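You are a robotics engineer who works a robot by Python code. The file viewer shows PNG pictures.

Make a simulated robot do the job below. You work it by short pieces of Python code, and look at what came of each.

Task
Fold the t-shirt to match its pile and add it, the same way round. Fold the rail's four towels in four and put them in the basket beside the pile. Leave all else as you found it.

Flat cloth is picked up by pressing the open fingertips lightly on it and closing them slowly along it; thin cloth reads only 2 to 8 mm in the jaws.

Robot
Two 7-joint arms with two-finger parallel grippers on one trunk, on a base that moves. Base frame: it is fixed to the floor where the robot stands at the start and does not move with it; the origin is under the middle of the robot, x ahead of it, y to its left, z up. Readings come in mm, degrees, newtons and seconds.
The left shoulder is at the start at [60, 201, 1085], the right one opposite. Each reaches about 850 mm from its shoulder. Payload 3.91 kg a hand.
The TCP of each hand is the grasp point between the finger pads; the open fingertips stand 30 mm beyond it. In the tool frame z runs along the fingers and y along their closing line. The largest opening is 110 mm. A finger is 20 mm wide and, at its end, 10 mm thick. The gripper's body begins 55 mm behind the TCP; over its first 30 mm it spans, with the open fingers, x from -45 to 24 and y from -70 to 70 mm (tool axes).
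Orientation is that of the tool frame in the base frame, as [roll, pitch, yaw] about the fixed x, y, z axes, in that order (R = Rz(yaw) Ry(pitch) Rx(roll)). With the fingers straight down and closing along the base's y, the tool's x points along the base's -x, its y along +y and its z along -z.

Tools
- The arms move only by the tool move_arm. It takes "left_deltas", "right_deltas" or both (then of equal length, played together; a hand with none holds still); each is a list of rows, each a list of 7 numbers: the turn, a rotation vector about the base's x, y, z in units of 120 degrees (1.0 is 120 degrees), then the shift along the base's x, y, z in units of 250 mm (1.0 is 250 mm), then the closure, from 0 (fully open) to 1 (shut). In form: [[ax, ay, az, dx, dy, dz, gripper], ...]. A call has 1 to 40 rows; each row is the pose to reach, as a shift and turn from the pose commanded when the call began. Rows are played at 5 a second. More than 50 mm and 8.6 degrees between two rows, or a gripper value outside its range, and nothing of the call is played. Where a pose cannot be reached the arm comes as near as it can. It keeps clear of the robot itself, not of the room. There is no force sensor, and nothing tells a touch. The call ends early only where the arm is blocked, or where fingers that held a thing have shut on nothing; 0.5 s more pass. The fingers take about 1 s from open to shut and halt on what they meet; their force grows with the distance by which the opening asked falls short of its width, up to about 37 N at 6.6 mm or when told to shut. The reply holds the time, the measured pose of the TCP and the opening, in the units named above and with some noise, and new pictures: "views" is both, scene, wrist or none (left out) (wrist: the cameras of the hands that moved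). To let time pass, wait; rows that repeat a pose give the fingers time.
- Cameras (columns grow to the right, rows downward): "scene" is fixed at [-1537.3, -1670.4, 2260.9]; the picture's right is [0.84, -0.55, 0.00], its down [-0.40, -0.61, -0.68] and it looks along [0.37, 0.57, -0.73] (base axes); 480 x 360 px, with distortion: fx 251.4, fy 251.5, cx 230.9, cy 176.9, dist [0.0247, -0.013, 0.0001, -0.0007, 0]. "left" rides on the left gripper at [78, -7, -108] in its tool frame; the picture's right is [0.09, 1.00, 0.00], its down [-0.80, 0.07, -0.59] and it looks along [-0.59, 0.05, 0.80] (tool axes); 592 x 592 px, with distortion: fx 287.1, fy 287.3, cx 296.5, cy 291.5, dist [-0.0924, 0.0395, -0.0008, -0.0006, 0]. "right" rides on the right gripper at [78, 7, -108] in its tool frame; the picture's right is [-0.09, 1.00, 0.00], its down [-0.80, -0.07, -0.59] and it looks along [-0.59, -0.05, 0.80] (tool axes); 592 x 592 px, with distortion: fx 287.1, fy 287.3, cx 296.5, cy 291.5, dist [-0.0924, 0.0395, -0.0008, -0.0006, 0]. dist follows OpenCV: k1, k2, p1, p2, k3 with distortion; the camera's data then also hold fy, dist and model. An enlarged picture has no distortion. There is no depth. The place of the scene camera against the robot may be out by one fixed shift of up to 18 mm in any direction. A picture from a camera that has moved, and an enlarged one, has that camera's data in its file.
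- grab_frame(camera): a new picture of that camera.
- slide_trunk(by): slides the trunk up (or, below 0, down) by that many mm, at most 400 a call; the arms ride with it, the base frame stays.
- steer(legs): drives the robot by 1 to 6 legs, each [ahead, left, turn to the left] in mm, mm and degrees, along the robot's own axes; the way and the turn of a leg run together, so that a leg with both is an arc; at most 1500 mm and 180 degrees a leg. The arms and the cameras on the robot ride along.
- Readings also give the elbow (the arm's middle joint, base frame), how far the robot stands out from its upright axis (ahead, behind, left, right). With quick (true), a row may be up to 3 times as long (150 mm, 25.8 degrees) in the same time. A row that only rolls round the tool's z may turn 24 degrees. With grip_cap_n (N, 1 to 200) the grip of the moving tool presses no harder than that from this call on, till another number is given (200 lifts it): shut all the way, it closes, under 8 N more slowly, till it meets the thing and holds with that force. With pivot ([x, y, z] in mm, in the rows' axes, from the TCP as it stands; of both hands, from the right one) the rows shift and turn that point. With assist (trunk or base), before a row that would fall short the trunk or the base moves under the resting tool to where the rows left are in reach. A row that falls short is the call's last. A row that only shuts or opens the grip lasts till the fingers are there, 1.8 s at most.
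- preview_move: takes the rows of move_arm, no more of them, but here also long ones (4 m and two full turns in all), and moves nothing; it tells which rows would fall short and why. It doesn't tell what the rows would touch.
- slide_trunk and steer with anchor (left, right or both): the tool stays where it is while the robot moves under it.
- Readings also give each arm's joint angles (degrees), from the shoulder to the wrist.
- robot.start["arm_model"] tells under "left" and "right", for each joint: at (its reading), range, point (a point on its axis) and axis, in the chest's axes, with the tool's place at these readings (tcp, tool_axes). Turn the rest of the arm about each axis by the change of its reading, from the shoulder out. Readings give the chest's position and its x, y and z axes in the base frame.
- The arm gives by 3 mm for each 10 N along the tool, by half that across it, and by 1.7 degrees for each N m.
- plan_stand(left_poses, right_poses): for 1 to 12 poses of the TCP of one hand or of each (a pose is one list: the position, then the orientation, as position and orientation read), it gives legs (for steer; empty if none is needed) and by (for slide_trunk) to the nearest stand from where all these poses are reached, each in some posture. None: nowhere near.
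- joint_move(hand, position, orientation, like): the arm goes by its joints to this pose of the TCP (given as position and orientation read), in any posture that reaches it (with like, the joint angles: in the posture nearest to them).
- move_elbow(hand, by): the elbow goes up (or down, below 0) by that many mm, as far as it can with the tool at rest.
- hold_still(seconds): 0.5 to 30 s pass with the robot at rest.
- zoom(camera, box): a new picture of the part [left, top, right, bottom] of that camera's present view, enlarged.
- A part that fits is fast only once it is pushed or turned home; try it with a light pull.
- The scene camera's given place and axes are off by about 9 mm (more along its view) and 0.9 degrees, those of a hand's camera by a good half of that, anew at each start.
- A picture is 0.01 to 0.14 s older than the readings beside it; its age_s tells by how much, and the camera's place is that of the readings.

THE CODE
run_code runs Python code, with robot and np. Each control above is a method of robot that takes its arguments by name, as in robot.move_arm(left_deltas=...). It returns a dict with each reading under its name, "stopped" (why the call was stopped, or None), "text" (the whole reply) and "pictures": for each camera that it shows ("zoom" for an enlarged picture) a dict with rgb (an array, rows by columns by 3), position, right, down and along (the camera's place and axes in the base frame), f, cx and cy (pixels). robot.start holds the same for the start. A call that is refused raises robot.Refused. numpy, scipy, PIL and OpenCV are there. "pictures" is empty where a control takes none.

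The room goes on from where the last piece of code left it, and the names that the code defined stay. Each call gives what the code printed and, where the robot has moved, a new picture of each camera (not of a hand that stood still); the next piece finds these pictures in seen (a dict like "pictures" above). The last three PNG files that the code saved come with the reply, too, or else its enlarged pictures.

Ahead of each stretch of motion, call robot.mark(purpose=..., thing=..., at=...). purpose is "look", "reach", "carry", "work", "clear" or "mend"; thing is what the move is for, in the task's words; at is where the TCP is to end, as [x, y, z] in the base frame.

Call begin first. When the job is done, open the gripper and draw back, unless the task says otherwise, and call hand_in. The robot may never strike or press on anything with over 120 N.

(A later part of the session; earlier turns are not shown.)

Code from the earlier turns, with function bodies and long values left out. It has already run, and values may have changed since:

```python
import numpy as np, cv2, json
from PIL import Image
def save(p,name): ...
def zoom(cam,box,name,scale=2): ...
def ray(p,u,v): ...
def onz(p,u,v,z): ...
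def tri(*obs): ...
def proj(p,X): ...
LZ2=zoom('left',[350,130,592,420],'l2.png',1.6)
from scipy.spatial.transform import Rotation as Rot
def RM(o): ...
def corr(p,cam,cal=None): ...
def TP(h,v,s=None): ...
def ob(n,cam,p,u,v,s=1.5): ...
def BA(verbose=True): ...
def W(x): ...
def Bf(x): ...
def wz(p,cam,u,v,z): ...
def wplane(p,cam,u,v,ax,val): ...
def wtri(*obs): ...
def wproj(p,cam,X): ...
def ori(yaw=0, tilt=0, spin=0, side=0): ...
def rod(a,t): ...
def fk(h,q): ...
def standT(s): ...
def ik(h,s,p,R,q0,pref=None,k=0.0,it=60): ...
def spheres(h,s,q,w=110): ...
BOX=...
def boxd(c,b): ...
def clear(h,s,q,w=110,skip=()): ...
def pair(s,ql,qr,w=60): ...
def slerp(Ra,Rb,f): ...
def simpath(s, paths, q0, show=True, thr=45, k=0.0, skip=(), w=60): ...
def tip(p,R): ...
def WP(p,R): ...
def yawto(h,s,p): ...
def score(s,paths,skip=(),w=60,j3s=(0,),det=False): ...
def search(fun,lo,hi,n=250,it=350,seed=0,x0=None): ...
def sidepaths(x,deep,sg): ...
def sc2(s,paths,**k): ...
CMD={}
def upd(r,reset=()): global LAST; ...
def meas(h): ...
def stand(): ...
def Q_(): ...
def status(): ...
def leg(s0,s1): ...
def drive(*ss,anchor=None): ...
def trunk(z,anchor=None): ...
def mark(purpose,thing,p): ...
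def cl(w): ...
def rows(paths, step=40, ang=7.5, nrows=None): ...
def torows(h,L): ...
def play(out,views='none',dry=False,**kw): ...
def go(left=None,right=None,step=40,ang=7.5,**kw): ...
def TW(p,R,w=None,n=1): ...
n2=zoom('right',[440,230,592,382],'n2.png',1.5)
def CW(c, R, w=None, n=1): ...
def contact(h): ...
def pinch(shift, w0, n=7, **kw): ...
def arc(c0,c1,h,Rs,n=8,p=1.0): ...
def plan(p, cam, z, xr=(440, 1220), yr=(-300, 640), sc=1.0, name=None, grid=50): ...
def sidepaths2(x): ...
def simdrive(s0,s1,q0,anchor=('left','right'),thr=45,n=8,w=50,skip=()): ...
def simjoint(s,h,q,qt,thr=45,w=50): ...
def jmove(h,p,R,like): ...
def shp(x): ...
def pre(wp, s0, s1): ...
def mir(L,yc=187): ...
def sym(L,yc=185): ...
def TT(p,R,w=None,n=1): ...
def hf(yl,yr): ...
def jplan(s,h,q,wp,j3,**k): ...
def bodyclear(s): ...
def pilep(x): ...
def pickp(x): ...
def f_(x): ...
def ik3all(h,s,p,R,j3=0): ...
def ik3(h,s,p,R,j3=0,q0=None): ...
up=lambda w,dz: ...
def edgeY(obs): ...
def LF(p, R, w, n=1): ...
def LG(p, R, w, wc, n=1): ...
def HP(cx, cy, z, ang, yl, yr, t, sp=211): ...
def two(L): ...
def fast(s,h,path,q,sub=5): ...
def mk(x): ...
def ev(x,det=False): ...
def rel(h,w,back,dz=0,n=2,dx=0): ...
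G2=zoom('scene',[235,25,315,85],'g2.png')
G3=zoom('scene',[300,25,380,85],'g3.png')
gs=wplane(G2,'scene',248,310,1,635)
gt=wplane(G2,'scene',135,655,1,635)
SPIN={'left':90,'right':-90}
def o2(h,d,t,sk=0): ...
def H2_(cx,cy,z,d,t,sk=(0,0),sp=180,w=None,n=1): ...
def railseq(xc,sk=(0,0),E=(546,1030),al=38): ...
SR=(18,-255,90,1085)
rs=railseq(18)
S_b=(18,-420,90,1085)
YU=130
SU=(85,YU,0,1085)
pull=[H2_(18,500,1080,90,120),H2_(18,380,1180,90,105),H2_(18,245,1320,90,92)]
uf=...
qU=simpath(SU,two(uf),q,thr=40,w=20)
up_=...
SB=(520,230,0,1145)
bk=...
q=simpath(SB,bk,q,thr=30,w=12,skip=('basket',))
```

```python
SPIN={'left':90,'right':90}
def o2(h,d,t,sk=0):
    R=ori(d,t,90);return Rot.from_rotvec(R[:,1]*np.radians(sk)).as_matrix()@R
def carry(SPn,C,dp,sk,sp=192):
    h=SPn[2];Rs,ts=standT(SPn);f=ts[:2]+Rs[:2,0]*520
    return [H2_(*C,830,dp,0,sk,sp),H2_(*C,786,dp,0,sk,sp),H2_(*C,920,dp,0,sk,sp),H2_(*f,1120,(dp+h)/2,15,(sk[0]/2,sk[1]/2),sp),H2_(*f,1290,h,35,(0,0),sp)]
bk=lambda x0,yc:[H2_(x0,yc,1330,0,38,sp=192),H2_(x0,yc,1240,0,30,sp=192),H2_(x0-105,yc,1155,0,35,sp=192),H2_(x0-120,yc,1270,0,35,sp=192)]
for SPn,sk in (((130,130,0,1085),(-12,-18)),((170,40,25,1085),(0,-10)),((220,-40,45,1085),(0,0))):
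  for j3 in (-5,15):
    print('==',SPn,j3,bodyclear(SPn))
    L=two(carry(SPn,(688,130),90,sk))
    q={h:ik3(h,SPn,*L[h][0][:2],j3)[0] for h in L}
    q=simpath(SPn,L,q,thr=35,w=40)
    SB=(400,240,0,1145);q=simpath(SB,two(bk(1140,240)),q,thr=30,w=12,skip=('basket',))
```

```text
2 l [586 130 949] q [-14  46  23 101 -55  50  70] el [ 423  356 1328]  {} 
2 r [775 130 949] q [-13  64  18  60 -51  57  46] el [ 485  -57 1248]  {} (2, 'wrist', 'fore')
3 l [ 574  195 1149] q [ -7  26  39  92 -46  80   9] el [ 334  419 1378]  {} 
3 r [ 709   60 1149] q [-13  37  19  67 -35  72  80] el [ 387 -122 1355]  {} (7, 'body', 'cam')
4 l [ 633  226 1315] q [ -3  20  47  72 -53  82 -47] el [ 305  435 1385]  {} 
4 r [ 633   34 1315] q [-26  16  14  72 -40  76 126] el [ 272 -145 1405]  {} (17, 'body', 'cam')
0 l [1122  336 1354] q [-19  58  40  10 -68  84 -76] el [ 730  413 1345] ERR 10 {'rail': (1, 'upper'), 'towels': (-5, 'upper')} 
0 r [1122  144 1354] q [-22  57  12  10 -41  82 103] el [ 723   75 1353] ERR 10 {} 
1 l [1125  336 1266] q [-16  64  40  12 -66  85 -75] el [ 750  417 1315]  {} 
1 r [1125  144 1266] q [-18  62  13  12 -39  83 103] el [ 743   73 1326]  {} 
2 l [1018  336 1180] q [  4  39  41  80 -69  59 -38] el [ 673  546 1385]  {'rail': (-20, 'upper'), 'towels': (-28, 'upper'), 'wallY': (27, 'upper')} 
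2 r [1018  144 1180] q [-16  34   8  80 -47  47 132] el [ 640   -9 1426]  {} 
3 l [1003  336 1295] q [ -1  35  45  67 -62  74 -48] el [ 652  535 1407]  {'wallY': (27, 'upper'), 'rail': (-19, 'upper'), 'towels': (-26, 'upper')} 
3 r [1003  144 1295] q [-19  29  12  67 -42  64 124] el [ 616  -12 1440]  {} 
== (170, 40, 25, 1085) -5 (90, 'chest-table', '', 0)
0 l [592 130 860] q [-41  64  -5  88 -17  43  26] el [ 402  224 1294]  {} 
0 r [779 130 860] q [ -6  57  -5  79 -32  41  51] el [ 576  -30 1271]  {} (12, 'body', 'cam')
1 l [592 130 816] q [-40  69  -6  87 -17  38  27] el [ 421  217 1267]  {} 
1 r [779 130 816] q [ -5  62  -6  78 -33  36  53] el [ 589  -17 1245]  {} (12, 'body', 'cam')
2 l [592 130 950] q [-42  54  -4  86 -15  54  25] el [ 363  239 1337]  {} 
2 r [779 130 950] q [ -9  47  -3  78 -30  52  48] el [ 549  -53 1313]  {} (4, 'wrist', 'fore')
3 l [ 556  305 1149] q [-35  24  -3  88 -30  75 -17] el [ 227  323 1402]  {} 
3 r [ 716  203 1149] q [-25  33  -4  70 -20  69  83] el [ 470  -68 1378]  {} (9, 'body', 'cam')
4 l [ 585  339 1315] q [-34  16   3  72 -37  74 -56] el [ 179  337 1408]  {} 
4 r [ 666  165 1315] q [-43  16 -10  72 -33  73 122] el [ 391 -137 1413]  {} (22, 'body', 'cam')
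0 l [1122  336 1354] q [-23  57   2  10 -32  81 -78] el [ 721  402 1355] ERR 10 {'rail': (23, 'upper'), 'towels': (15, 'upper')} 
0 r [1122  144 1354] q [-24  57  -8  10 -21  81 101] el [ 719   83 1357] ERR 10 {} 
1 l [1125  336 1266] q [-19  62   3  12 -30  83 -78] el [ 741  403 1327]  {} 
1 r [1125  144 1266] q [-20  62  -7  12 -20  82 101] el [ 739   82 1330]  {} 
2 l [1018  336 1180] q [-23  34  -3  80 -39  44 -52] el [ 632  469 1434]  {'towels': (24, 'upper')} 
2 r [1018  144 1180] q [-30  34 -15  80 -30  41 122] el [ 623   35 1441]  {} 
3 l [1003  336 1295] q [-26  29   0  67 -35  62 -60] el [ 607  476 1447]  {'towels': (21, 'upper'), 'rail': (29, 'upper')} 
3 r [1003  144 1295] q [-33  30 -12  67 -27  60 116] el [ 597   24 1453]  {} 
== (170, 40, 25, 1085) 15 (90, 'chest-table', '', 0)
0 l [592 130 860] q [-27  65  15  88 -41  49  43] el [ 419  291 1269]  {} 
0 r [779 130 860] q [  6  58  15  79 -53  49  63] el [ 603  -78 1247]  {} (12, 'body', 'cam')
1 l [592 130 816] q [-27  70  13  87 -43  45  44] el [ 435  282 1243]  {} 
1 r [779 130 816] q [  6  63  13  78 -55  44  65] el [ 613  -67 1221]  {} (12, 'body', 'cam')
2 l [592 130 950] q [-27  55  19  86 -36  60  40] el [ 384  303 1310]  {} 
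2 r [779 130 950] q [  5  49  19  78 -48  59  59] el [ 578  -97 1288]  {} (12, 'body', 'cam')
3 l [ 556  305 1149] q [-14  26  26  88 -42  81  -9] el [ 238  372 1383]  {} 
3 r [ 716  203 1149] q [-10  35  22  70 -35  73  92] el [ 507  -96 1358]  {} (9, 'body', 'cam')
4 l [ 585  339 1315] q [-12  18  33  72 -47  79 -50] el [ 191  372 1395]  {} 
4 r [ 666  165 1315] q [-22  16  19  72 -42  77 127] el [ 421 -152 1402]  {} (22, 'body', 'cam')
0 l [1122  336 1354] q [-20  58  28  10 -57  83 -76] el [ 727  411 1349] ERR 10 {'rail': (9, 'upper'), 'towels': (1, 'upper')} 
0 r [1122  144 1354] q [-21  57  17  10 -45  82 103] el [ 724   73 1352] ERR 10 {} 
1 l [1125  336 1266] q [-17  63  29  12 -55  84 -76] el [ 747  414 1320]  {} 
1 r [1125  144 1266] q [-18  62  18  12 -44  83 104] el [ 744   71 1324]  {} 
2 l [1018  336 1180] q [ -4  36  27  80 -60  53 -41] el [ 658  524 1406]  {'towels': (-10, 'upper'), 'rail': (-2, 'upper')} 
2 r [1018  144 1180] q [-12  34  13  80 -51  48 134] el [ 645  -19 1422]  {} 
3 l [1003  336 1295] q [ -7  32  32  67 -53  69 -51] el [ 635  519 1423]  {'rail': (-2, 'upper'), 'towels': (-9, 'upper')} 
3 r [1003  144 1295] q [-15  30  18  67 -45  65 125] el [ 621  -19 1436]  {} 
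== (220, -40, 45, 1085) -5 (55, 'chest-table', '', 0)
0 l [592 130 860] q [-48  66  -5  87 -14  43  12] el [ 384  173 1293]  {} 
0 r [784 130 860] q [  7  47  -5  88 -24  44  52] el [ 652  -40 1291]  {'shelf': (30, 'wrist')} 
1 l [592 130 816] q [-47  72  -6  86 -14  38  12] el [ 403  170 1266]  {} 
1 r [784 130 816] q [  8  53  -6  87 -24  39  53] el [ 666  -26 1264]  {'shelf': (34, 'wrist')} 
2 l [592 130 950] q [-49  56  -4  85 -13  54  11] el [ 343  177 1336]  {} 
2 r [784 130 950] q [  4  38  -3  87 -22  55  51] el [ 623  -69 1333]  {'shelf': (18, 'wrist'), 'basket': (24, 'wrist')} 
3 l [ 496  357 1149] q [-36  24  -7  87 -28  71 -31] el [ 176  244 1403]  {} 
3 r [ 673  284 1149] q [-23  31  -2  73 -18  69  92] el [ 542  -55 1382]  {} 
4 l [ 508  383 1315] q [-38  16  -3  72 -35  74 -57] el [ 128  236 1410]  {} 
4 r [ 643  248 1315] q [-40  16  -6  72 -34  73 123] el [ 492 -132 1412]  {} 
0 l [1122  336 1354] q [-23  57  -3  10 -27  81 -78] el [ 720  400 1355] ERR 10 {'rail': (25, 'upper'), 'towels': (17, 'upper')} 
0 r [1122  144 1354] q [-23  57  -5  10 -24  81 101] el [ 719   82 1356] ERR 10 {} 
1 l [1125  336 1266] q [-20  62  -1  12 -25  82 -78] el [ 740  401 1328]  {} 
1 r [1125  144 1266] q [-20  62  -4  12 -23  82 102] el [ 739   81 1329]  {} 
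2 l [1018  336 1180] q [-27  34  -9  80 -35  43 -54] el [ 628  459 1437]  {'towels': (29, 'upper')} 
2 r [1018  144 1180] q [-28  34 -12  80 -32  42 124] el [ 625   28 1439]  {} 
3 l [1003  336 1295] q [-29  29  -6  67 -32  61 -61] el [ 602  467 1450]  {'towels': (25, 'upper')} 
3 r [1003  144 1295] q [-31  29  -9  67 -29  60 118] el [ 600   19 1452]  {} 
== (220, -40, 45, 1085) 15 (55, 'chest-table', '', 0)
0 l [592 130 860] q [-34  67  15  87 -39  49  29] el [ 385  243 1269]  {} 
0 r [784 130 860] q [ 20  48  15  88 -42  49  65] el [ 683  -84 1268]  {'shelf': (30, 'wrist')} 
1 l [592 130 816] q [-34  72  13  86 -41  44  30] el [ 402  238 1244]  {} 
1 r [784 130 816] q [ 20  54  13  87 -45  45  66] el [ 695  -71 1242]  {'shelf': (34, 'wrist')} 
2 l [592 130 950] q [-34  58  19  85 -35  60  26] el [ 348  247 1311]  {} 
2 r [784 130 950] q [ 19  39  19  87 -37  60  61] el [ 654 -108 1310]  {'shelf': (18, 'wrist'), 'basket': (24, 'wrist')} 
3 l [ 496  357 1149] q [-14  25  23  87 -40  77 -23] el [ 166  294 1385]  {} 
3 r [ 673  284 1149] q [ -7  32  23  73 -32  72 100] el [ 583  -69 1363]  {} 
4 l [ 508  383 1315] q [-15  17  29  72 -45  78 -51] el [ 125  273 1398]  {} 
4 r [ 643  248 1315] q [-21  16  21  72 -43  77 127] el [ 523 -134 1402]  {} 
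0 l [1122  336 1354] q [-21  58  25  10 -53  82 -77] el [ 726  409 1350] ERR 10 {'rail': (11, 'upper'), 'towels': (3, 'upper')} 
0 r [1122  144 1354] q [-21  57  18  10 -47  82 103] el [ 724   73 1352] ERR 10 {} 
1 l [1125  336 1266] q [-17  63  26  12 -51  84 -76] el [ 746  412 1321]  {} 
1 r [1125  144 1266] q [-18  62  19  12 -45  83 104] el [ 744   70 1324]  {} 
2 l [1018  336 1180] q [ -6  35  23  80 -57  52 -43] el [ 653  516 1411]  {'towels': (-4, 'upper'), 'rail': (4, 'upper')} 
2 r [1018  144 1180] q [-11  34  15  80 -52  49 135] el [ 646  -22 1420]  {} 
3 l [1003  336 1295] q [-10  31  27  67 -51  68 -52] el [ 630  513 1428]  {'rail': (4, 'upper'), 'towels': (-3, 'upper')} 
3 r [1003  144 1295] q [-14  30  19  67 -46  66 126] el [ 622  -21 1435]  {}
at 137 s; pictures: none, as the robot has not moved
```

```python
SU=(115,5,22,1085);SB=(450,190,0,1085)
SY=(215,-255,86,1085)
rs=railseq(283)
s=stand();q=Q_()
WAY=[s,(300,-620,64,1145),(200,-480,82,1145),(*SY[:3],1145)]
for a_,b_ in zip(WAY,WAY[1:]): q=simdrive(a_,b_,q,anchor=(),w=30)
q=simdrive(WAY[-1],SY,q,anchor=(),w=30)
rdy=H2_(283,455,985,90,125,w=46)
ql,q2=jplan(SY,'left',q,rdy[0],-8,w=40);qr,q2=jplan(SY,'right',q2,rdy[1],-8,w=40)
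pull=[H2_(283,500,1080,90,120),H2_(278,380,1180,90,105),H2_(265,245,1320,88,92)]
q3=simpath(SY,two(rs+pull),q2,thr=40,w=46,skip=('towels',))
S_b=(200,-420,86,1085);q=simdrive(SY,S_b,q3,anchor=());q=simdrive(S_b,SU,q,anchor=())
uf=[H2_(555,YU,1225,0,90),H2_(680,YU,1090,0,88),H2_(815,YU,955,0,80),H2_(700,YU,885,0,66),H2_(600,YU,802,0,55),H2_(550,YU,845,0,55)]
qU=simpath(SU,two(uf),q,thr=40,w=20)
```

```text
drive l [-83  46 -10  60 -47  88  -8] tcp [ 639. -427. 1341.] el [ 286. -517. 1450.] {}
drive r [ 14  -7 -14  86  21  60  32] tcp [ 866. -408. 1341.] el [ 584. -738. 1464.] {}
  pair (17, 'wrist', 'fore') body (38, 'chest-bottles', '', 0) err 0.0
drive l [-83  46 -10  60 -47  88  -8] tcp [ 463. -192. 1341.] el [ 155. -387. 1450.] {}
drive r [ 14  -7 -14  86  21  60  32] tcp [ 672. -103. 1341.] el [ 506. -505. 1464.] {}
  pair (17, 'wrist', 'fore') body (77, 'base-leg', (530, -232), 0) err 0.0
drive l [-83  46 -10  60 -47  88  -8] tcp [ 457.   51. 1341.] el [ 164. -165. 1450.] {}
drive r [ 14  -7 -14  86  21  60  32] tcp [ 660.  154. 1341.] el [ 522. -258. 1464.] {}
  pair (17, 'wrist', 'fore') body (37, 'base-leg', (530, -232), 0) err 0.0
drive l [-83  46 -10  60 -47  88  -8] tcp [ 457.   51. 1281.] el [ 164. -165. 1390.] {}
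drive r [ 14  -7 -14  86  21  60  32] tcp [ 660.  154. 1281.] el [ 522. -258. 1404.] {}
  pair (17, 'wrist', 'fore') body (43, 'base-leg', (530, -232), 0) err 0.0
joint left [ -12   87   -8   70    6 -101 -107] {} (17, 'wrist', 'fore') min tip z 985
joint right [ -4  85  -8  71  -7 -98  79] {'towels': (30, 'fing')} (26, 'flange', 'cam') min tip z 985
0 l [193 472 978] q [ -10   91   -9   56    5  -94 -107] el [ 101  145 1099]  {} 
0 r [373 472 978] q [ -4  89  -8  56  -8 -91  81] el [ 424  127 1098]  {} (26, 'flange', 'cam')
1 l [ 193  530 1022] q [ -10   92   -9   41    5  -80 -108] el [  99  146 1092]  {} 
1 r [ 373  530 1022] q [ -4  91  -8  40  -7 -77  82] el [ 417  127 1088]  {} (26, 'flange', 'cam')
2 l [ 193  535 1044] q [ -10   90   -9   42    5  -78 -108] el [  98  145 1107]  {} 
2 r [ 373  535 1044] q [ -5  89  -8  41  -7 -75  81] el [ 418  127 1103]  {} (26, 'flange', 'cam')
3 l [ 193  474 1065] q [ -15   74   -7   73    8  -85 -110] el [  85  128 1202]  {} 
3 r [ 373  474 1065] q [ -8  72  -7  73  -5 -82  78] el [ 437  106 1202]  {} (26, 'flange', 'cam')
4 l [ 188  351 1172] q [ -24   41   -1  109   22  -78 -121] el [  31   22 1354]  {} 
4 r [ 368  351 1172] q [-17  37  -4 111   5 -71  70] el [ 471  -18 1359]  {} (26, 'flange', 'cam')
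5 l [ 174  218 1319] q [ -38    5    8  118   60  -57 -157] el [ -79 -153 1408]  {} 
5 r [ 354  212 1319] q [-35  -1   2 121  53 -45  26] el [ 537 -223 1402]  {} (26, 'flange', 'cam')
drive l [ -38    5    8  118   60  -57 -157] tcp [ 159.   53. 1319.] el [ -94. -318. 1408.] {}
drive r [-35  -1   2 121  53 -45  26] tcp [ 339.   47. 1319.] el [ 522. -388. 1402.] {}
  pair (26, 'flange', 'cam') body (43, 'base-leg', (530, -232), 0) err 0.0
drive l [ -38    5    8  118   60  -57 -157] tcp [ 522.  249. 1319.] el [  78.  314. 1408.] {}
drive r [-35  -1   2 121  53 -45  26] tcp [ 596.   85. 1319.] el [ 285. -271. 1402.] {}
  pair (26, 'flange', 'cam') body (37, 'base-leg', (530, -232), 0) err 0.0
0 l [ 525  220 1225] q [ -27    6    3  132   14  -41 -118] el [  86  319 1407]  {} 
0 r [ 525   40 1225] q [-44  11  10 134  72 -89  37] el [ 313 -209 1413]  {} (22, 'flange', 'cam')
1 l [ 650  220 1091] q [ -20   41    1  115    0  -57 -109] el [ 282  306 1350]  {} 
1 r [ 650   40 1091] q [-26  36  -4 129  45 -83  62] el [ 414 -105 1373]  {} (26, 'flange', 'cam')
2 l [785 220 960] q [ -17   69   -1   80   -1  -42 -108] el [ 390  285 1232]  {} 
2 r [785  40 960] q [-11  57  -9 103  32 -67  67] el [ 508  -70 1278]  {} (26, 'flange', 'cam')
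3 l [673 220 897] q [ -17   63   -3  103    3  -46 -110] el [ 371  294 1261]  {} 
3 r [673  40 897] q [-14  58  -4 119  40 -70  71] el [ 502  -54 1278]  {} (26, 'flange', 'cam')
4 l [575 220 819] q [ -15   67   -4  116    3  -52 -109] el [ 383  301 1237]  {'table': (13, 'body')} 
4 r [575  40 819] q [-15  69   1 126  44 -76  80] el [ 515  -13 1225]  {'table': (13, 'body')} (26, 'flange', 'cam')
5 l [525 220 862] q [ -16   58   -4  128    3  -56 -109] el [ 355  306 1280]  {'table': (21, 'body')} 
5 r [525  40 862] q [-20  65   7 135  54 -81  82] el [ 491   -5 1258]  {'table': (21, 'body'), 'self': (34, 'wrist')} (26, 'flange', 'cam')
at 137 s; pictures: none, as the robot has not moved
```

```python
mark('reach','yellow towel',rs[2][1][0])
r=drive(*WAY[1:]);r=trunk(1085)
ql,q2=jplan(stand(),'left',Q_(),rdy[0],-8,w=40);qr,q2=jplan(stand(),'right',q2,rdy[1],-8,w=40)
r=jmove('left',*rdy[0][:2],ql);r=jmove('right',*rdy[1][:2],qr);status()
B3=zoom('scene',[352,45,432,115],'b.png')
```

```text
joint left [ -11   87   -8   71    5 -101 -107] {} (18, 'wrist', 'fore') min tip z 985
joint right [ -5  85  -8  70  -7 -98  79] {'towels': (29, 'fing')} (26, 'flange', 'cam') min tip z 985
Traceback (most recent call last):
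  File "code101", line 5, in <module>
    r=jmove('left',*rdy[0][:2],ql);r=jmove('right',*rdy[1][:2],qr);status()
  File "code36", line 11, in jmove
    r=robot.joint_move(hand=h,position=Bf(p).tolist(),orientation=Rot.from_matrix(RW@R).as_euler('xyz',degrees=True).tolist(),like=[float(v) for v in like])
Refused: it found no way there; nothing moved
at 143 s; pictures: scene, right, left
```

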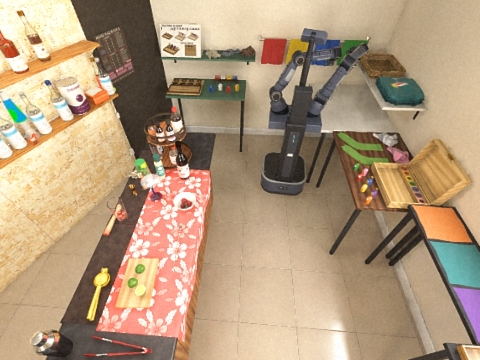

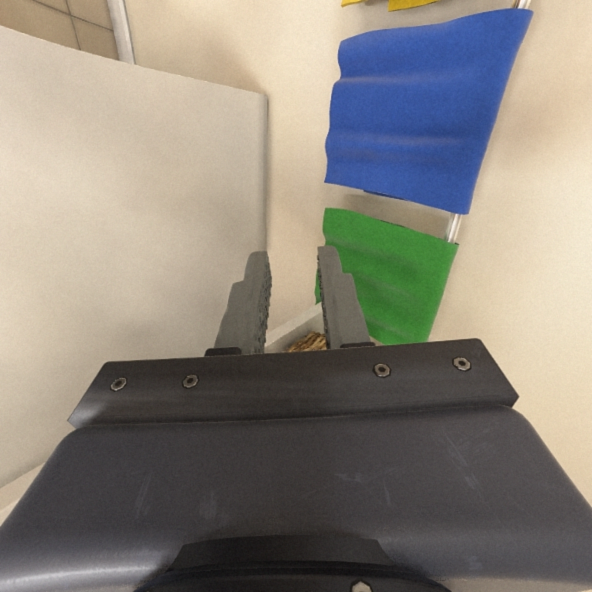

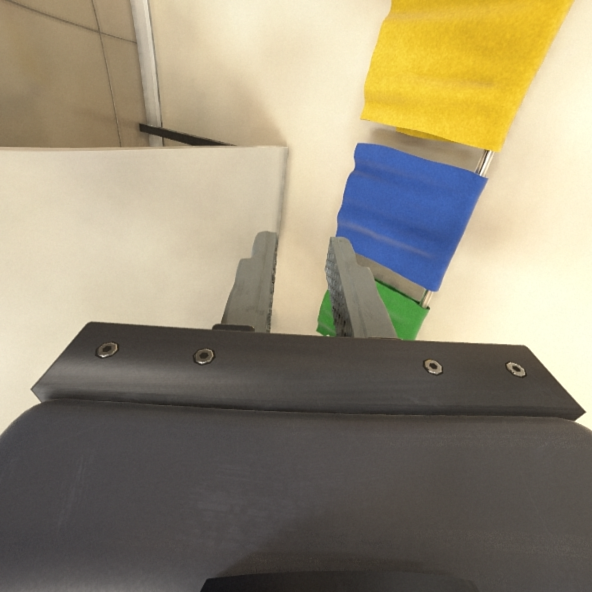

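```python
L8=seen['left'];R8=seen['right']
def jpath(s,h,q0,qt,n,w0=None,w1=None):
    Rs,ts=standT(s);out=[]
    for f in np.linspace(0,1,n+1)[1:]:
        x,R,_,_=fk(h,q0+(qt-q0)*f);out.append((Rs@x+ts,Rs@R,w1))
    return out
def dev(s,h,q0,qt):
    P=np.array([fk(h,q0+(qt-q0)*f)[0] for f in np.linspace(0,1,21)]);d=P[-1]-P[0];t=np.clip((P-P[0])@d/(d@d),0,1)
    return np.linalg.norm(P-P[0]-np.outer(t,d),axis=1).max(),min(P[0,2],P[-1,2])-P[:,2].min()
s=stand();q=Q_();print(dev(s,'left',q['left'],ql),dev(s,'right',q['right'],qr))
P={'left':jpath(s,'left',q['left'],ql,8,w1=46),'right':jpath(s,'right',q['right'],qr,8,w1=46)}
q2=simpath(s,P,q,thr=40,w=46)
```

```text
(np.float64(253.73650389866452), np.float64(0.0)) (np.float64(205.26768569869338), np.float64(0.0))
0 l [ 524  116 1211] q [-72  50  -5  62 -45  65 -18] el [ 186 -112 1373]  {} 
0 r [ 693  241 1243] q [ 12   4 -12  84  17  40  38] el [ 546 -196 1400]  {} (19, 'wrist', 'fore')
1 l [ 566  177 1150] q [-60  55   0  63 -45  43 -27] el [ 194  -57 1348]  {} 
1 r [ 701  322 1204] q [  9  16 -13  82  14  20  44] el [ 555 -130 1386]  {} (30, 'body', 'cam')
2 l [ 585  239 1105] q [-51  61   2  64 -48  20 -31] el [ 193   -7 1319]  {} 
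2 r [ 686  393 1166] q [  6  28 -12  80  15   1  45] el [ 554  -67 1361]  {} (7, 'body', 'wrist')
3 l [ 572  305 1075] q [-54  68 -21  66 -47 -11 -22] el [ 228  -11 1292]  {} 
3 r [ 650  449 1129] q [  9  39  -3  78  12 -20  46] el [ 560  -14 1323]  {} (-18, 'body', 'wrist')
4 l [ 522  371 1052] q [-55  79 -43  67 -15 -36 -34] el [ 271  -11 1237]  {} 
4 r [ 593  485 1091] q [ 10  50   3  76   4 -39  51] el [ 558   34 1274]  {} (-18, 'body', 'wrist')
5 l [ 434  425 1028] q [-50  88 -50  68  10 -53 -50] el [ 279   16 1183]  {} 
5 r [ 522  496 1052] q [  9  62   6  74  -5 -58  57] el [ 543   74 1220]  {'towels': (29, 'fing')} (-18, 'fing', 'cam')
6 l [ 318  449 1001] q [-44  96 -52  69  32 -70 -65] el [ 269   44 1133]  {} 
6 r [ 446  478 1010] q [  7  73   8  72 -14 -77  63] el [ 518  103 1163]  {'towels': (32, 'fing')} (-21, 'fing', 'cam')
7 l [193 430 968] q [-36 102 -52  71  52 -86 -79] el [ 250   68 1088]  {} 
7 r [373 430 968] q [  5  85   8  70 -23 -95  68] el [ 487  119 1103]  {} (-5, 'body', 'cam')
at 143 s; pictures: none, as the robot has not moved
```

```python
for t,y,z in ((95,370,1050),(85,350,1030),(75,340,1020)):
    mid=H2_(283,y,z,90,t,w=46)
    ql,q2=jplan(s,'left',Q_(),mid[0],-8,w=40);qr,q2=jplan(s,'right',q2,mid[1],-8,w=40)
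    print(dev(s,'left',Q_()['left'],ql),dev(s,'right',Q_()['right'],qr))
q3=simpath(s,two([rdy]),q2,thr=40,w=46)
```

```text
joint left [ -26   54   -8  112   25  -81 -110] {} (18, 'wrist', 'fore') min tip z 1050
joint right [-15  50  -8 114   5 -76  75] {} (26, 'flange', 'cam') min tip z 1050
(np.float64(195.78989565888628), np.float64(0.0)) (np.float64(124.29633202453395), np.float64(0.0))
joint left [ -29   50   -8  116   31  -71 -112] {} (18, 'wrist', 'fore') min tip z 1030
joint right [-17  45  -8 118   9 -66  73] {} (26, 'flange', 'cam') min tip z 1030
(np.float64(184.40737079608292), np.float64(0.0)) (np.float64(109.25379443742861), np.float64(0.0))
joint left [ -31   45   -8  117   38  -59 -117] {} (18, 'wrist', 'fore') min tip z 1020
joint right [-19  40  -8 119  15 -53  69] {} (26, 'flange', 'cam') min tip z 1020
(np.float64(168.4234742534159), np.float64(0.0)) (np.float64(92.00155743344048), np.float64(0.0))
0 l [193 430 968] q [ -18   89  -19   71   17 -100 -100] el [ 141  132 1129]  {} 
0 r [373 430 968] q [ -7  85 -11  70  -4 -98  81] el [ 422  123 1125]  {} (26, 'flange', 'cam')
at 143 s; pictures: none, as the robot has not moved
```

```python
mid=H2_(283,350,1020,90,82,w=46)
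ql,q2=jplan(s,'left',Q_(),mid[0],-5,w=40);qr,q2=jplan(s,'right',q2,mid[1],-5,w=40)
r=jmove('left',*mid[0][:2],ql);r=jmove('right',*mid[1][:2],qr)
P=two([H2_(283,490,994,90,128,w=46)]);q=simpath(stand(),P,Q_(),thr=30,w=46)
r=go(P['left'],P['right']);status()
```

```text
joint left [ -26   50   -5  116   32  -69 -115] {} (18, 'wrist', 'fore') min tip z 1020
joint right [-15  45  -5 118  10 -63  70] {} (26, 'flange', 'cam') min tip z 1020
0 l [193 466 976] q [ -15   92  -18   59   14  -95 -102] el [ 131  138 1106]  {} 
0 r [373 466 976] q [ -4  89  -7  57  -8 -92  80] el [ 428  125 1099]  {} (26, 'flange', 'cam')
t 153.5 stand [ 218.6 -255.4   85.6 1085.5]
  left tcp [192.  466.8 974.5] tip [192.1 490.4 993. ] d [-1.   0.4 -1. ] ang 0.2 w 46.2 q [ -16   91  -19   62   15  -97 -100] el [ 135.  144. 1113.] {}
  right tcp [372.8 466.6 974.8] tip [372.9 490.2 993.4] d [-0.2  0.3 -0.7] ang 0.4 w 45.9 q [ -4  88  -7  60  -8 -95  79] el [ 431.  133. 1104.] {}
at 153 s; pictures: scene, right, left
```

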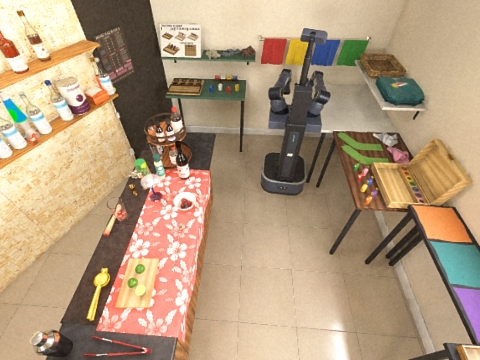

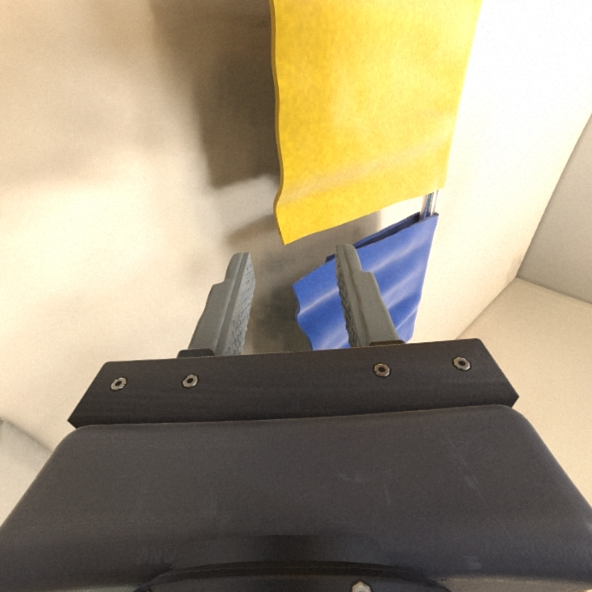

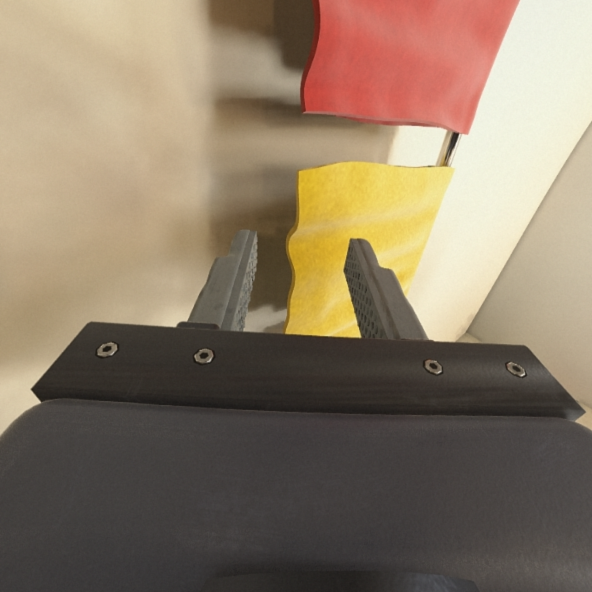

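```python
L9=seen['left'];R9=seen['right']
print(wtri((L9,'left',299,170),(G2,'scene',608,463)),wtri((R9,'right',285,244),(G2,'scene',859,479)))
print([wz(L9,'left',u,v,1034) for u,v in((298,190),(296,215),(287,240),(292,275))])
print([wz(R9,'right',u,v,1030) for u,v in((279,230),(274,210),(280,180),(276,140))])
print('top',wtri((L9,'left',454,167),(G2,'scene',667,168)),wtri((R9,'right',445,187),(L8,'left',503,152)))
```

```text
(array([ 169.2,  550.5, 1035.8]), [0.6, 0.6]) (array([ 396.3,  548.5, 1027.9]), [0.5, 0.5])
[array([ 181.5,  547.6, 1034. ]), array([ 199.9,  547.4, 1034. ]), array([ 224. ,  555.9, 1034. ]), array([ 251.9,  545.8, 1034. ])]
[array([ 387.2,  557.9, 1030. ]), array([ 371.2,  561.2, 1030. ]), array([ 345.7,  547.9, 1030. ]), array([ 319.6,  547.1, 1030. ])]
top (array([ 182.3,  553.6, 1284.8]), [0.2, 0.2]) (array([ 412. ,  551.4, 1287.4]), [3.5, 3.5])
at 153 s; pictures: none, as the robot has not moved
```

```python
def hemgrab(El,Er,sk=(0,0),al=38):
    P={}
    for h,E,k in (('left',El,sk[0]),('right',Er,sk[1])):
        R=o2(h,90,90+al,k);E=np.array(E,float)
        P[h]=[TW(E+[0,6,6],R,46,3),TW(E+[0,13,32],R,46,2)]
    return P
P=hemgrab((193,548,1035),(373,555,1029))
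r=go(P['left'],P['right'],views='wrist');a1=r['pictures']
Image.fromarray(np.hstack([a1['left']['rgb'],a1['right']['rgb']])).save('p.png')
status()
```

```text
t 155.0 stand [ 218.6 -255.4   85.6 1085.5]
  left tcp [ 192.3  537.8 1047.8] tip [ 192.4  561.4 1066.3] d [-0.7  0.4 -0.7] ang 0.2 w 46.2 q [ -15   88  -21   48   14  -80 -102] el [ 124.  147. 1128.] {'towels': (-14, 'fing')}
  right tcp [ 373.1  545.3 1041.5] tip [ 373.2  568.9 1060.1] d [ 0.1  1.  -1. ] ang 0.4 w 46.2 q [ -5  90  -6  39  -8 -75  80] el [ 423.  133. 1099.] {'towels': (-9, 'fing')}
at 155 s; pictures: scene, right, left, p.png
```

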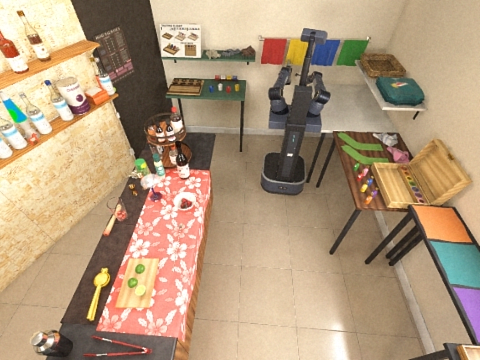

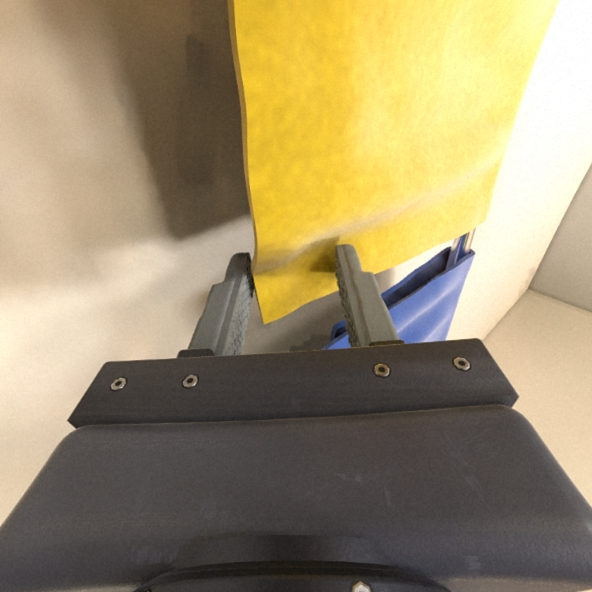

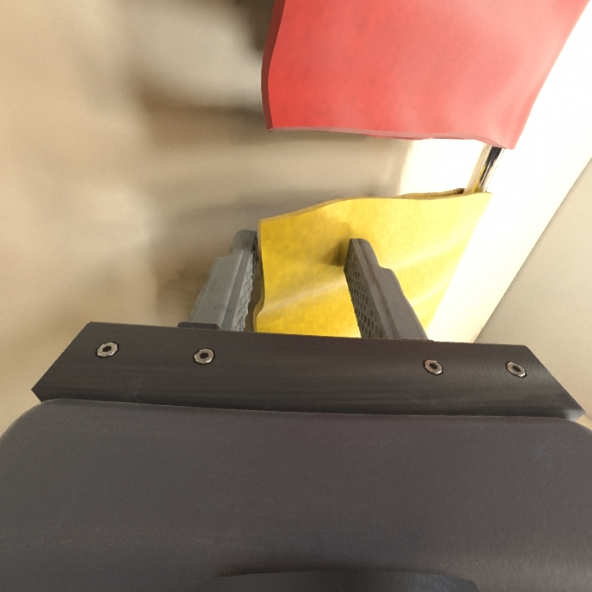

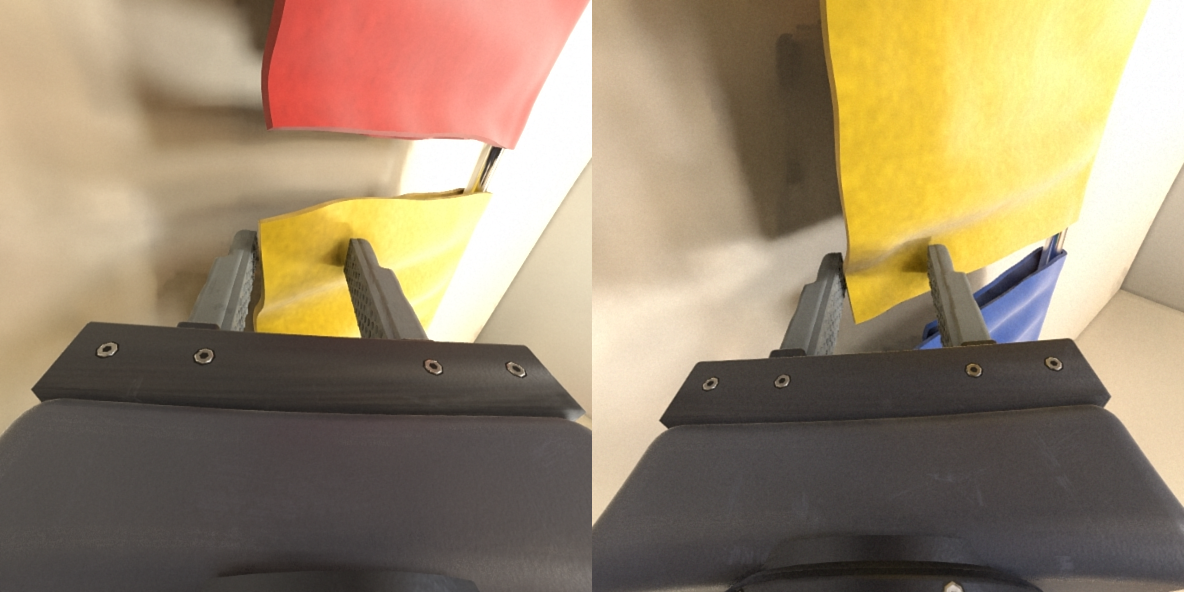

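```python
import time
status()
```

```text
t 155.0 stand [ 218.6 -255.4   85.6 1085.5]
  left tcp [ 192.3  537.8 1047.8] tip [ 192.4  561.4 1066.3] d [-0.7  0.4 -0.7] ang 0.2 w 46.2 q [ -15   88  -21   48   14  -80 -102] el [ 124.  147. 1128.] {'towels': (-14, 'fing')}
  right tcp [ 373.1  545.3 1041.5] tip [ 373.2  568.9 1060.1] d [ 0.1  1.  -1. ] ang 0.4 w 46.2 q [ -5  90  -6  39  -8 -75  80] el [ 423.  133. 1099.] {'towels': (-9, 'fing')}
at 155 s; pictures: none, as the robot has not moved
```

```python
pl=robot.grab_frame(camera='left')['pictures'];pr=robot.grab_frame(camera='right')['pictures']
im=np.hstack([pl['left']['rgb'],pr['right']['rgb']]);Image.fromarray(im).resize((1776,888),Image.LANCZOS).save('a.png')
print(BOX)
```

```text
{'shelf': ([860, -410, 1109], [1200, 468, 1127]), 'table': ([490, -265, 760], [1200, 635, 780]), 'wallX': ([1192, -3000, 0], [1300, 3000, 3000]), 'wallY': ([-3000, 635, 0], [3000, 800, 3000]), 'rail': ([-135, 548, 1255], [990, 635, 1285]), 'towels': ([-90, 540, 1025], [955, 585, 1285]), 'basket': ([866, 53, 1127], [1174, 430, 1209]), 'pile': ([895, -403, 1127], [1183, -5, 1195]), 'green': ([-1100, 215, 765], [-255, 635, 800]), 'gshelf': ([-1100, 410, 1100], [-163, 635, 1218]), 'brown': ([594, -1152, 755], [1200, -265, 800]), 'bottles': ([655, -1125, 779], [1000, -750, 882]), 'lid': ([1000, -1150, 779], [1200, -680, 1060])}
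at 156 s; pictures: a.png
```

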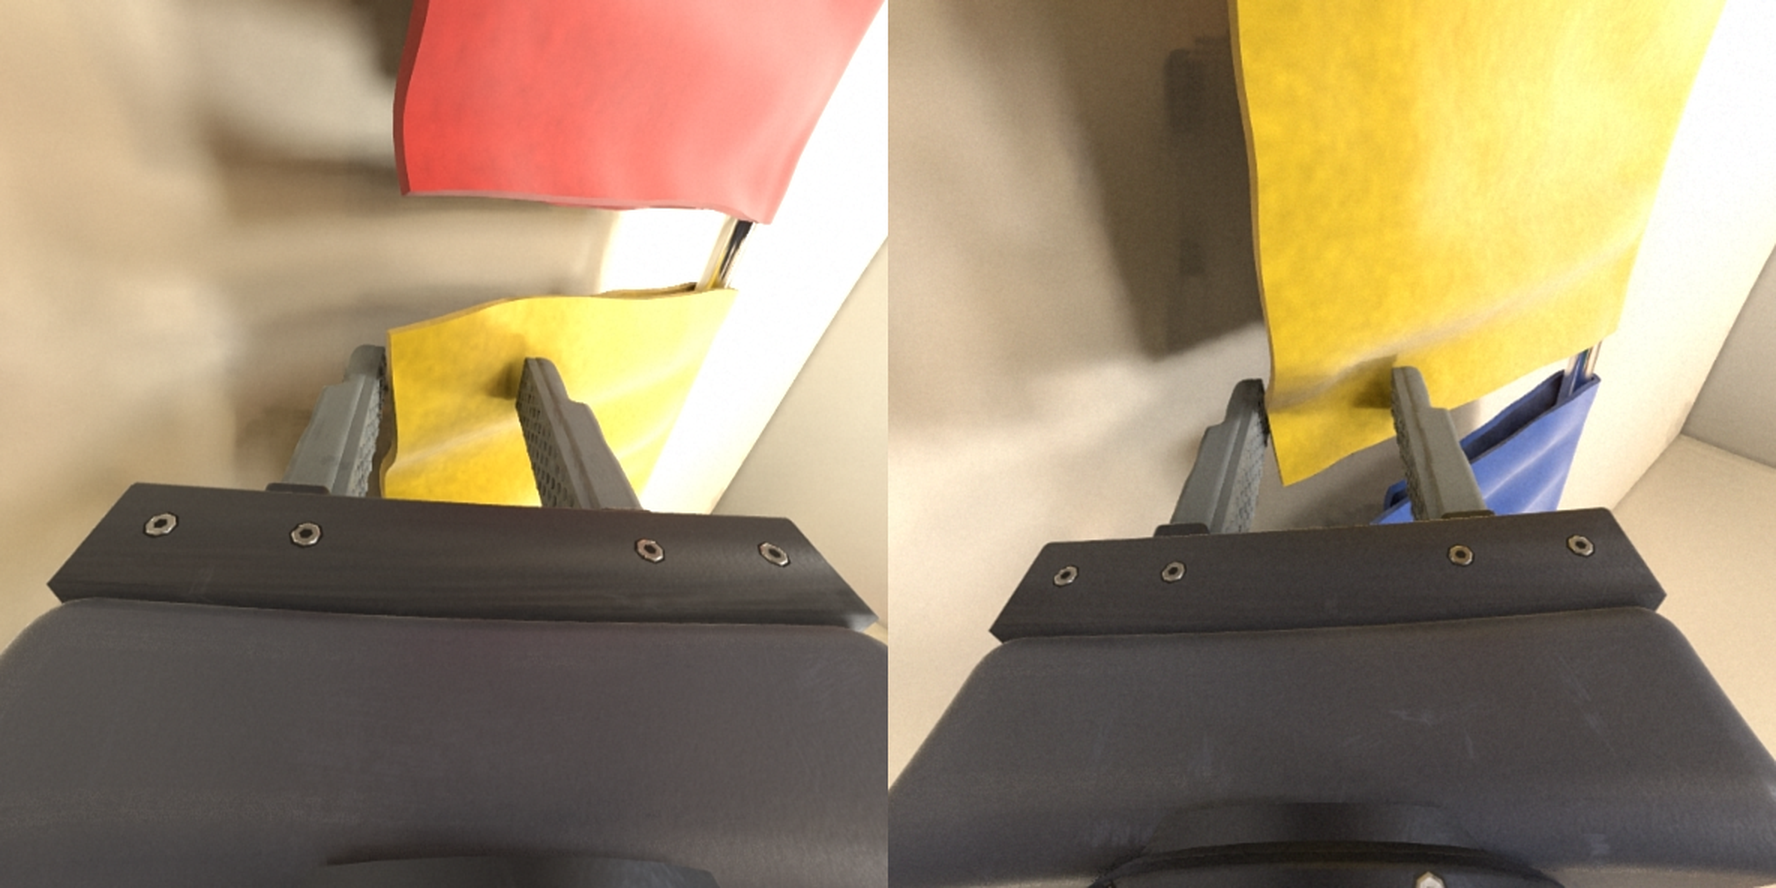

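```python
mark('work','yellow towel',(CMD['left'][0]+CMD['right'][0])/2)
r=go(left=[(*CMD['left'],0,5)],right=[(*CMD['right'],0,5)],views='wrist')
status()
def both(name='a.png',sc=1.3):
    pl=robot.grab_frame(camera='left')['pictures']['left'];pr=robot.grab_frame(camera='right')['pictures']['right']
    im=np.hstack([pl['rgb'],pr['rgb']]);Image.fromarray(im).resize((int(1184*sc),int(592*sc)),Image.LANCZOS).save(name);return pl,pr
```

```text
t 158.4 stand [ 218.6 -255.4   85.6 1085.6]
  left tcp [ 192.4  538.  1047.7] tip [ 192.5  561.6 1066.3] d [-0.6  0.7 -0.8] ang 0.4 w 3.0 q [ -15   88  -20   48   14  -80 -102] el [ 124.  147. 1126.] {'towels': (-1, 'fing')}
  right tcp [ 372.8  544.8 1041.8] tip [ 372.9  568.4 1060.3] d [-0.2  0.5 -0.7] ang 0.3 w 9.6 q [ -5  89  -5  40  -8 -75  80] el [ 423.  133. 1101.] {'towels': (-11, 'fing')}
at 158 s; pictures: scene, right, left
```

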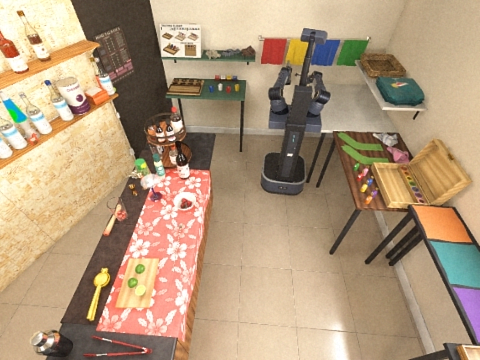

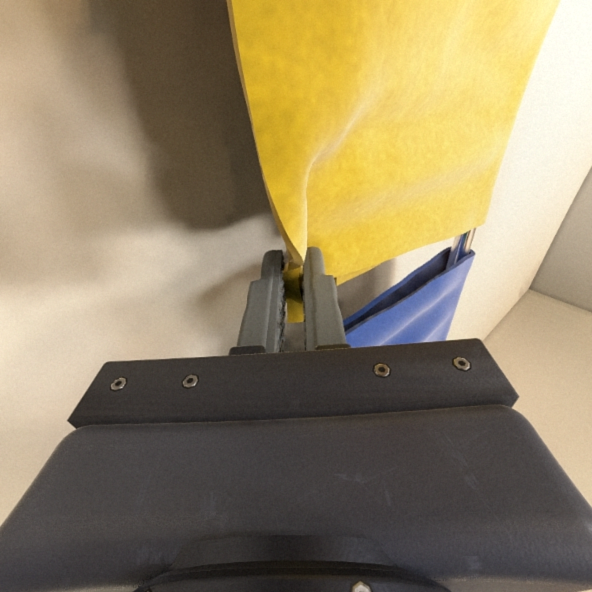

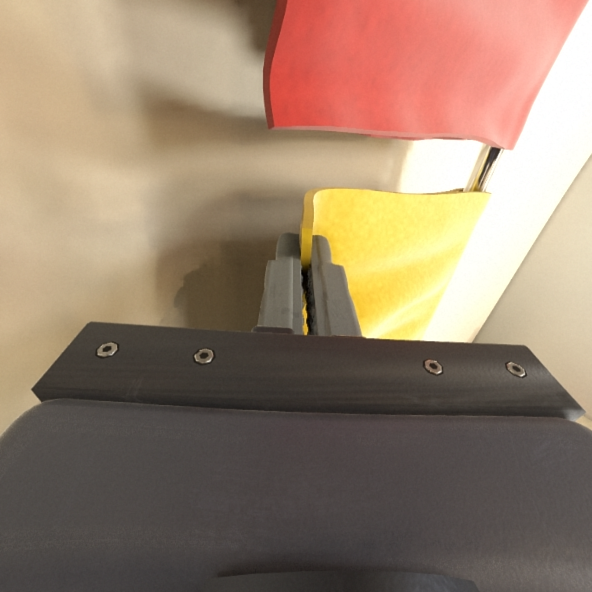

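```python
a=zoom('left',[236,180,376,320],'a.png',1);b=zoom('right',[226,190,366,330],'b.png',1)
r=robot.grab_frame(camera='right');print({k:v for k,v in r.items() if 'width' in k}, r['text'][:300])
```

```text
{} taken
at 159 s; pictures: a.png, b.png
```

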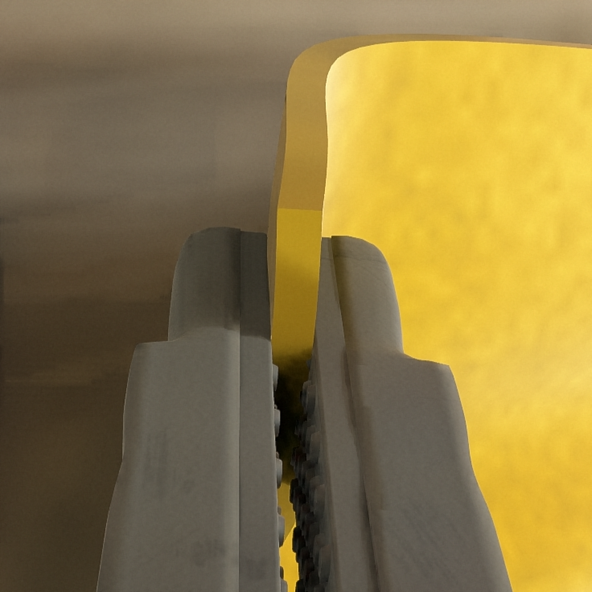

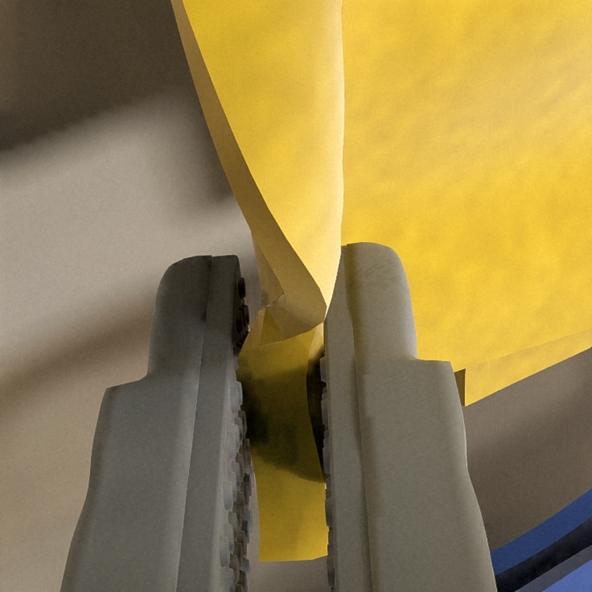

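```python
pull=[H2_(283,500,1080,90,120),H2_(278,380,1180,90,105),H2_(265,300,1320,88,85)]
q=simpath(stand(),two(pull),Q_(),w=10,skip=('towels',))
mark('carry','yellow towel',(pull[-1][0][0]+pull[-1][1][0])/2)
r=go(**two(pull),views='both')
status()
```

```text
0 l [ 193  474 1065] q [ -21   75  -19   73   16  -84 -103] el [ 124  117 1208]  {} 
0 r [ 373  474 1065] q [ -7  72  -5  72  -6 -81  77] el [ 445  106 1199]  {} (25, 'flange', 'cam')
1 l [ 188  351 1172] q [ -35   42  -16  110   25  -75 -113] el [  72    1 1366]  {} 
1 r [ 368  351 1172] q [-15  38  -2 111   5 -71  68] el [ 480  -17 1356]  {} (26, 'flange', 'cam')
2 l [ 174  273 1323] q [ -51    9  -14  107   69  -44 -166] el [ -51 -142 1414]  {} 
2 r [ 354  267 1323] q [-34   7   0 108  65 -37  14] el [ 520 -187 1409]  {} (26, 'flange', 'cam')
t 162.4 stand [ 218.6 -255.4   85.6 1084.6]
  left tcp [ 173.2  273.1 1322.2] tip [ 174.4  303.  1319.7] d [-0.8 -0.2 -0.4] ang 0.4 w 3.0 q [ -50    8  -12  109   69  -45 -166] el [ -58. -138. 1411.] {}
  right tcp [ 354.   266.2 1321.9] tip [ 355.1  296.1 1319.4] d [ 0.1 -0.8 -0.7] ang 0.3 w 10.0 q [-34   5   1 109  65 -38  14] el [ 525. -186. 1407.] {}
at 162 s; pictures: scene, right, left
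```

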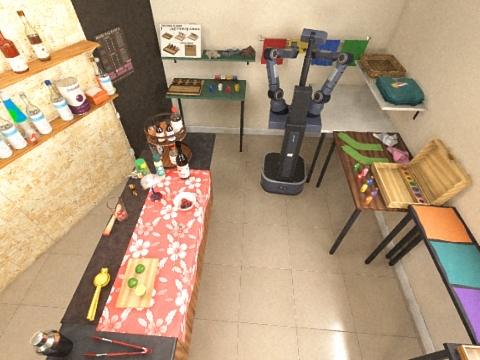

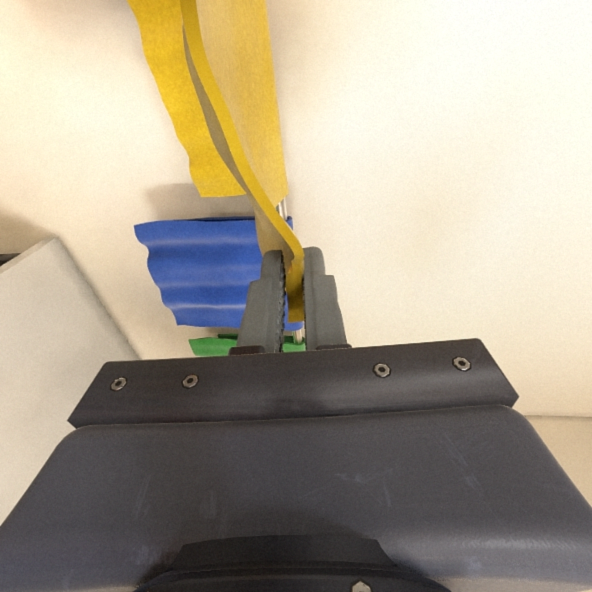

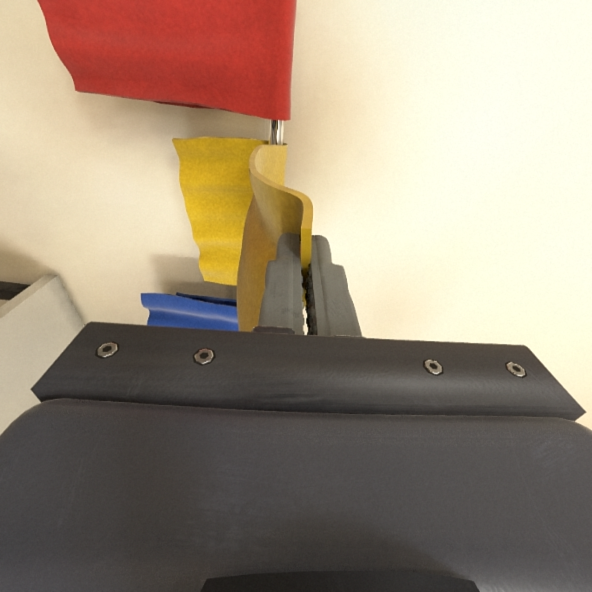

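```python
s0=stand();s1=(203,-465,85.6,1085);SU=(115,5,22,1085)
simdrive(s0,s1,Q_(),anchor=(),w=10,skip=('towels',));simdrive(s1,SU,Q_(),anchor=(),w=10)
YU=130
uf=[H2_(555,YU,1225,0,90),H2_(680,YU,1090,0,88),H2_(815,YU,955,0,80),H2_(700,YU,885,0,66),H2_(600,YU,802,0,55)]
q=simpath(SU,two(uf),Q_(),w=10)
```

```text
drive l [ -50    8  -12  109   69  -45 -166] tcp [ 156.   54. 1323.] el [ -74. -357. 1412.] {}
drive r [-34   5   1 109  65 -38  14] tcp [ 336.   47. 1324.] el [ 508. -404. 1408.] {}
  pair (27, 'flange', 'cam') body (38, 'base-leg', (530, -232), 0) err 0.0
drive l [ -50    8  -12  109   69  -45 -166] tcp [ 559.  278. 1323.] el [  88.  302. 1412.] {}
drive r [-34   5   1 109  65 -38  14] tcp [ 633.  113. 1324.] el [ 306. -241. 1408.] {}
  pair (27, 'flange', 'cam') body (34, 'base-leg', (530, -232), 0) err 0.0
0 l [ 525  220 1225] q [ -42    6  -13  132   13  -41 -116] el [  85  309 1409]  {} 
0 r [ 525   40 1225] q [-46  11   9 134  72 -89  37] el [ 312 -209 1413]  {} (22, 'flange', 'cam')
1 l [ 650  220 1091] q [ -31   42  -13  115    0  -57 -100] el [ 283  264 1361]  {} 
1 r [ 650   40 1091] q [-27  36  -5 129  45 -82  62] el [ 412 -103 1374]  {} (26, 'flange', 'cam')
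2 l [785 220 960] q [-24  70 -12  80  -1 -42 -97] el [ 392  245 1241]  {} 
2 r [785  40 960] q [-11  57 -10 103  32 -66  68] el [ 506  -66 1279]  {} (26, 'flange', 'cam')
3 l [673 220 897] q [-26  64 -13 103   0 -45 -98] el [ 374  250 1271]  {} 
3 r [673  40 897] q [-14  58  -5 119  40 -70  72] el [ 500  -51 1279]  {} (26, 'flange', 'cam')
4 l [575 220 819] q [-24  68 -14 116   0 -52 -98] el [ 388  252 1247]  {'table': (13, 'body')} 
4 r [575  40 819] q [-15  69   1 126  44 -75  81] el [ 513   -9 1226]  {'table': (13, 'body')} (26, 'flange', 'cam')
at 162 s; pictures: none, as the robot has not moved
```

```python
mark('carry','yellow towel',(596,196,1322))
r=drive(s1,SU);status();both()
```

```text
t 167.3 stand [ 112.1   13.9   21.4 1084.6]
  left tcp [ 562.5  280.8 1321.6] tip [ 589.9  292.8 1319.1] d [0. 0. 0.] ang 0.0 w 3.0 q [ -50    8  -12  109   69  -45 -166] el [  91.  310. 1411.] {}
  right tcp [ 634.9  115.2 1321.7] tip [ 662.3  127.1 1319.1] d [0. 0. 0.] ang 0.0 w 10.0 q [-34   5   1 109  65 -38  14] el [ 301. -235. 1407.] {}
at 167 s; pictures: scene, right, left, a.png
```

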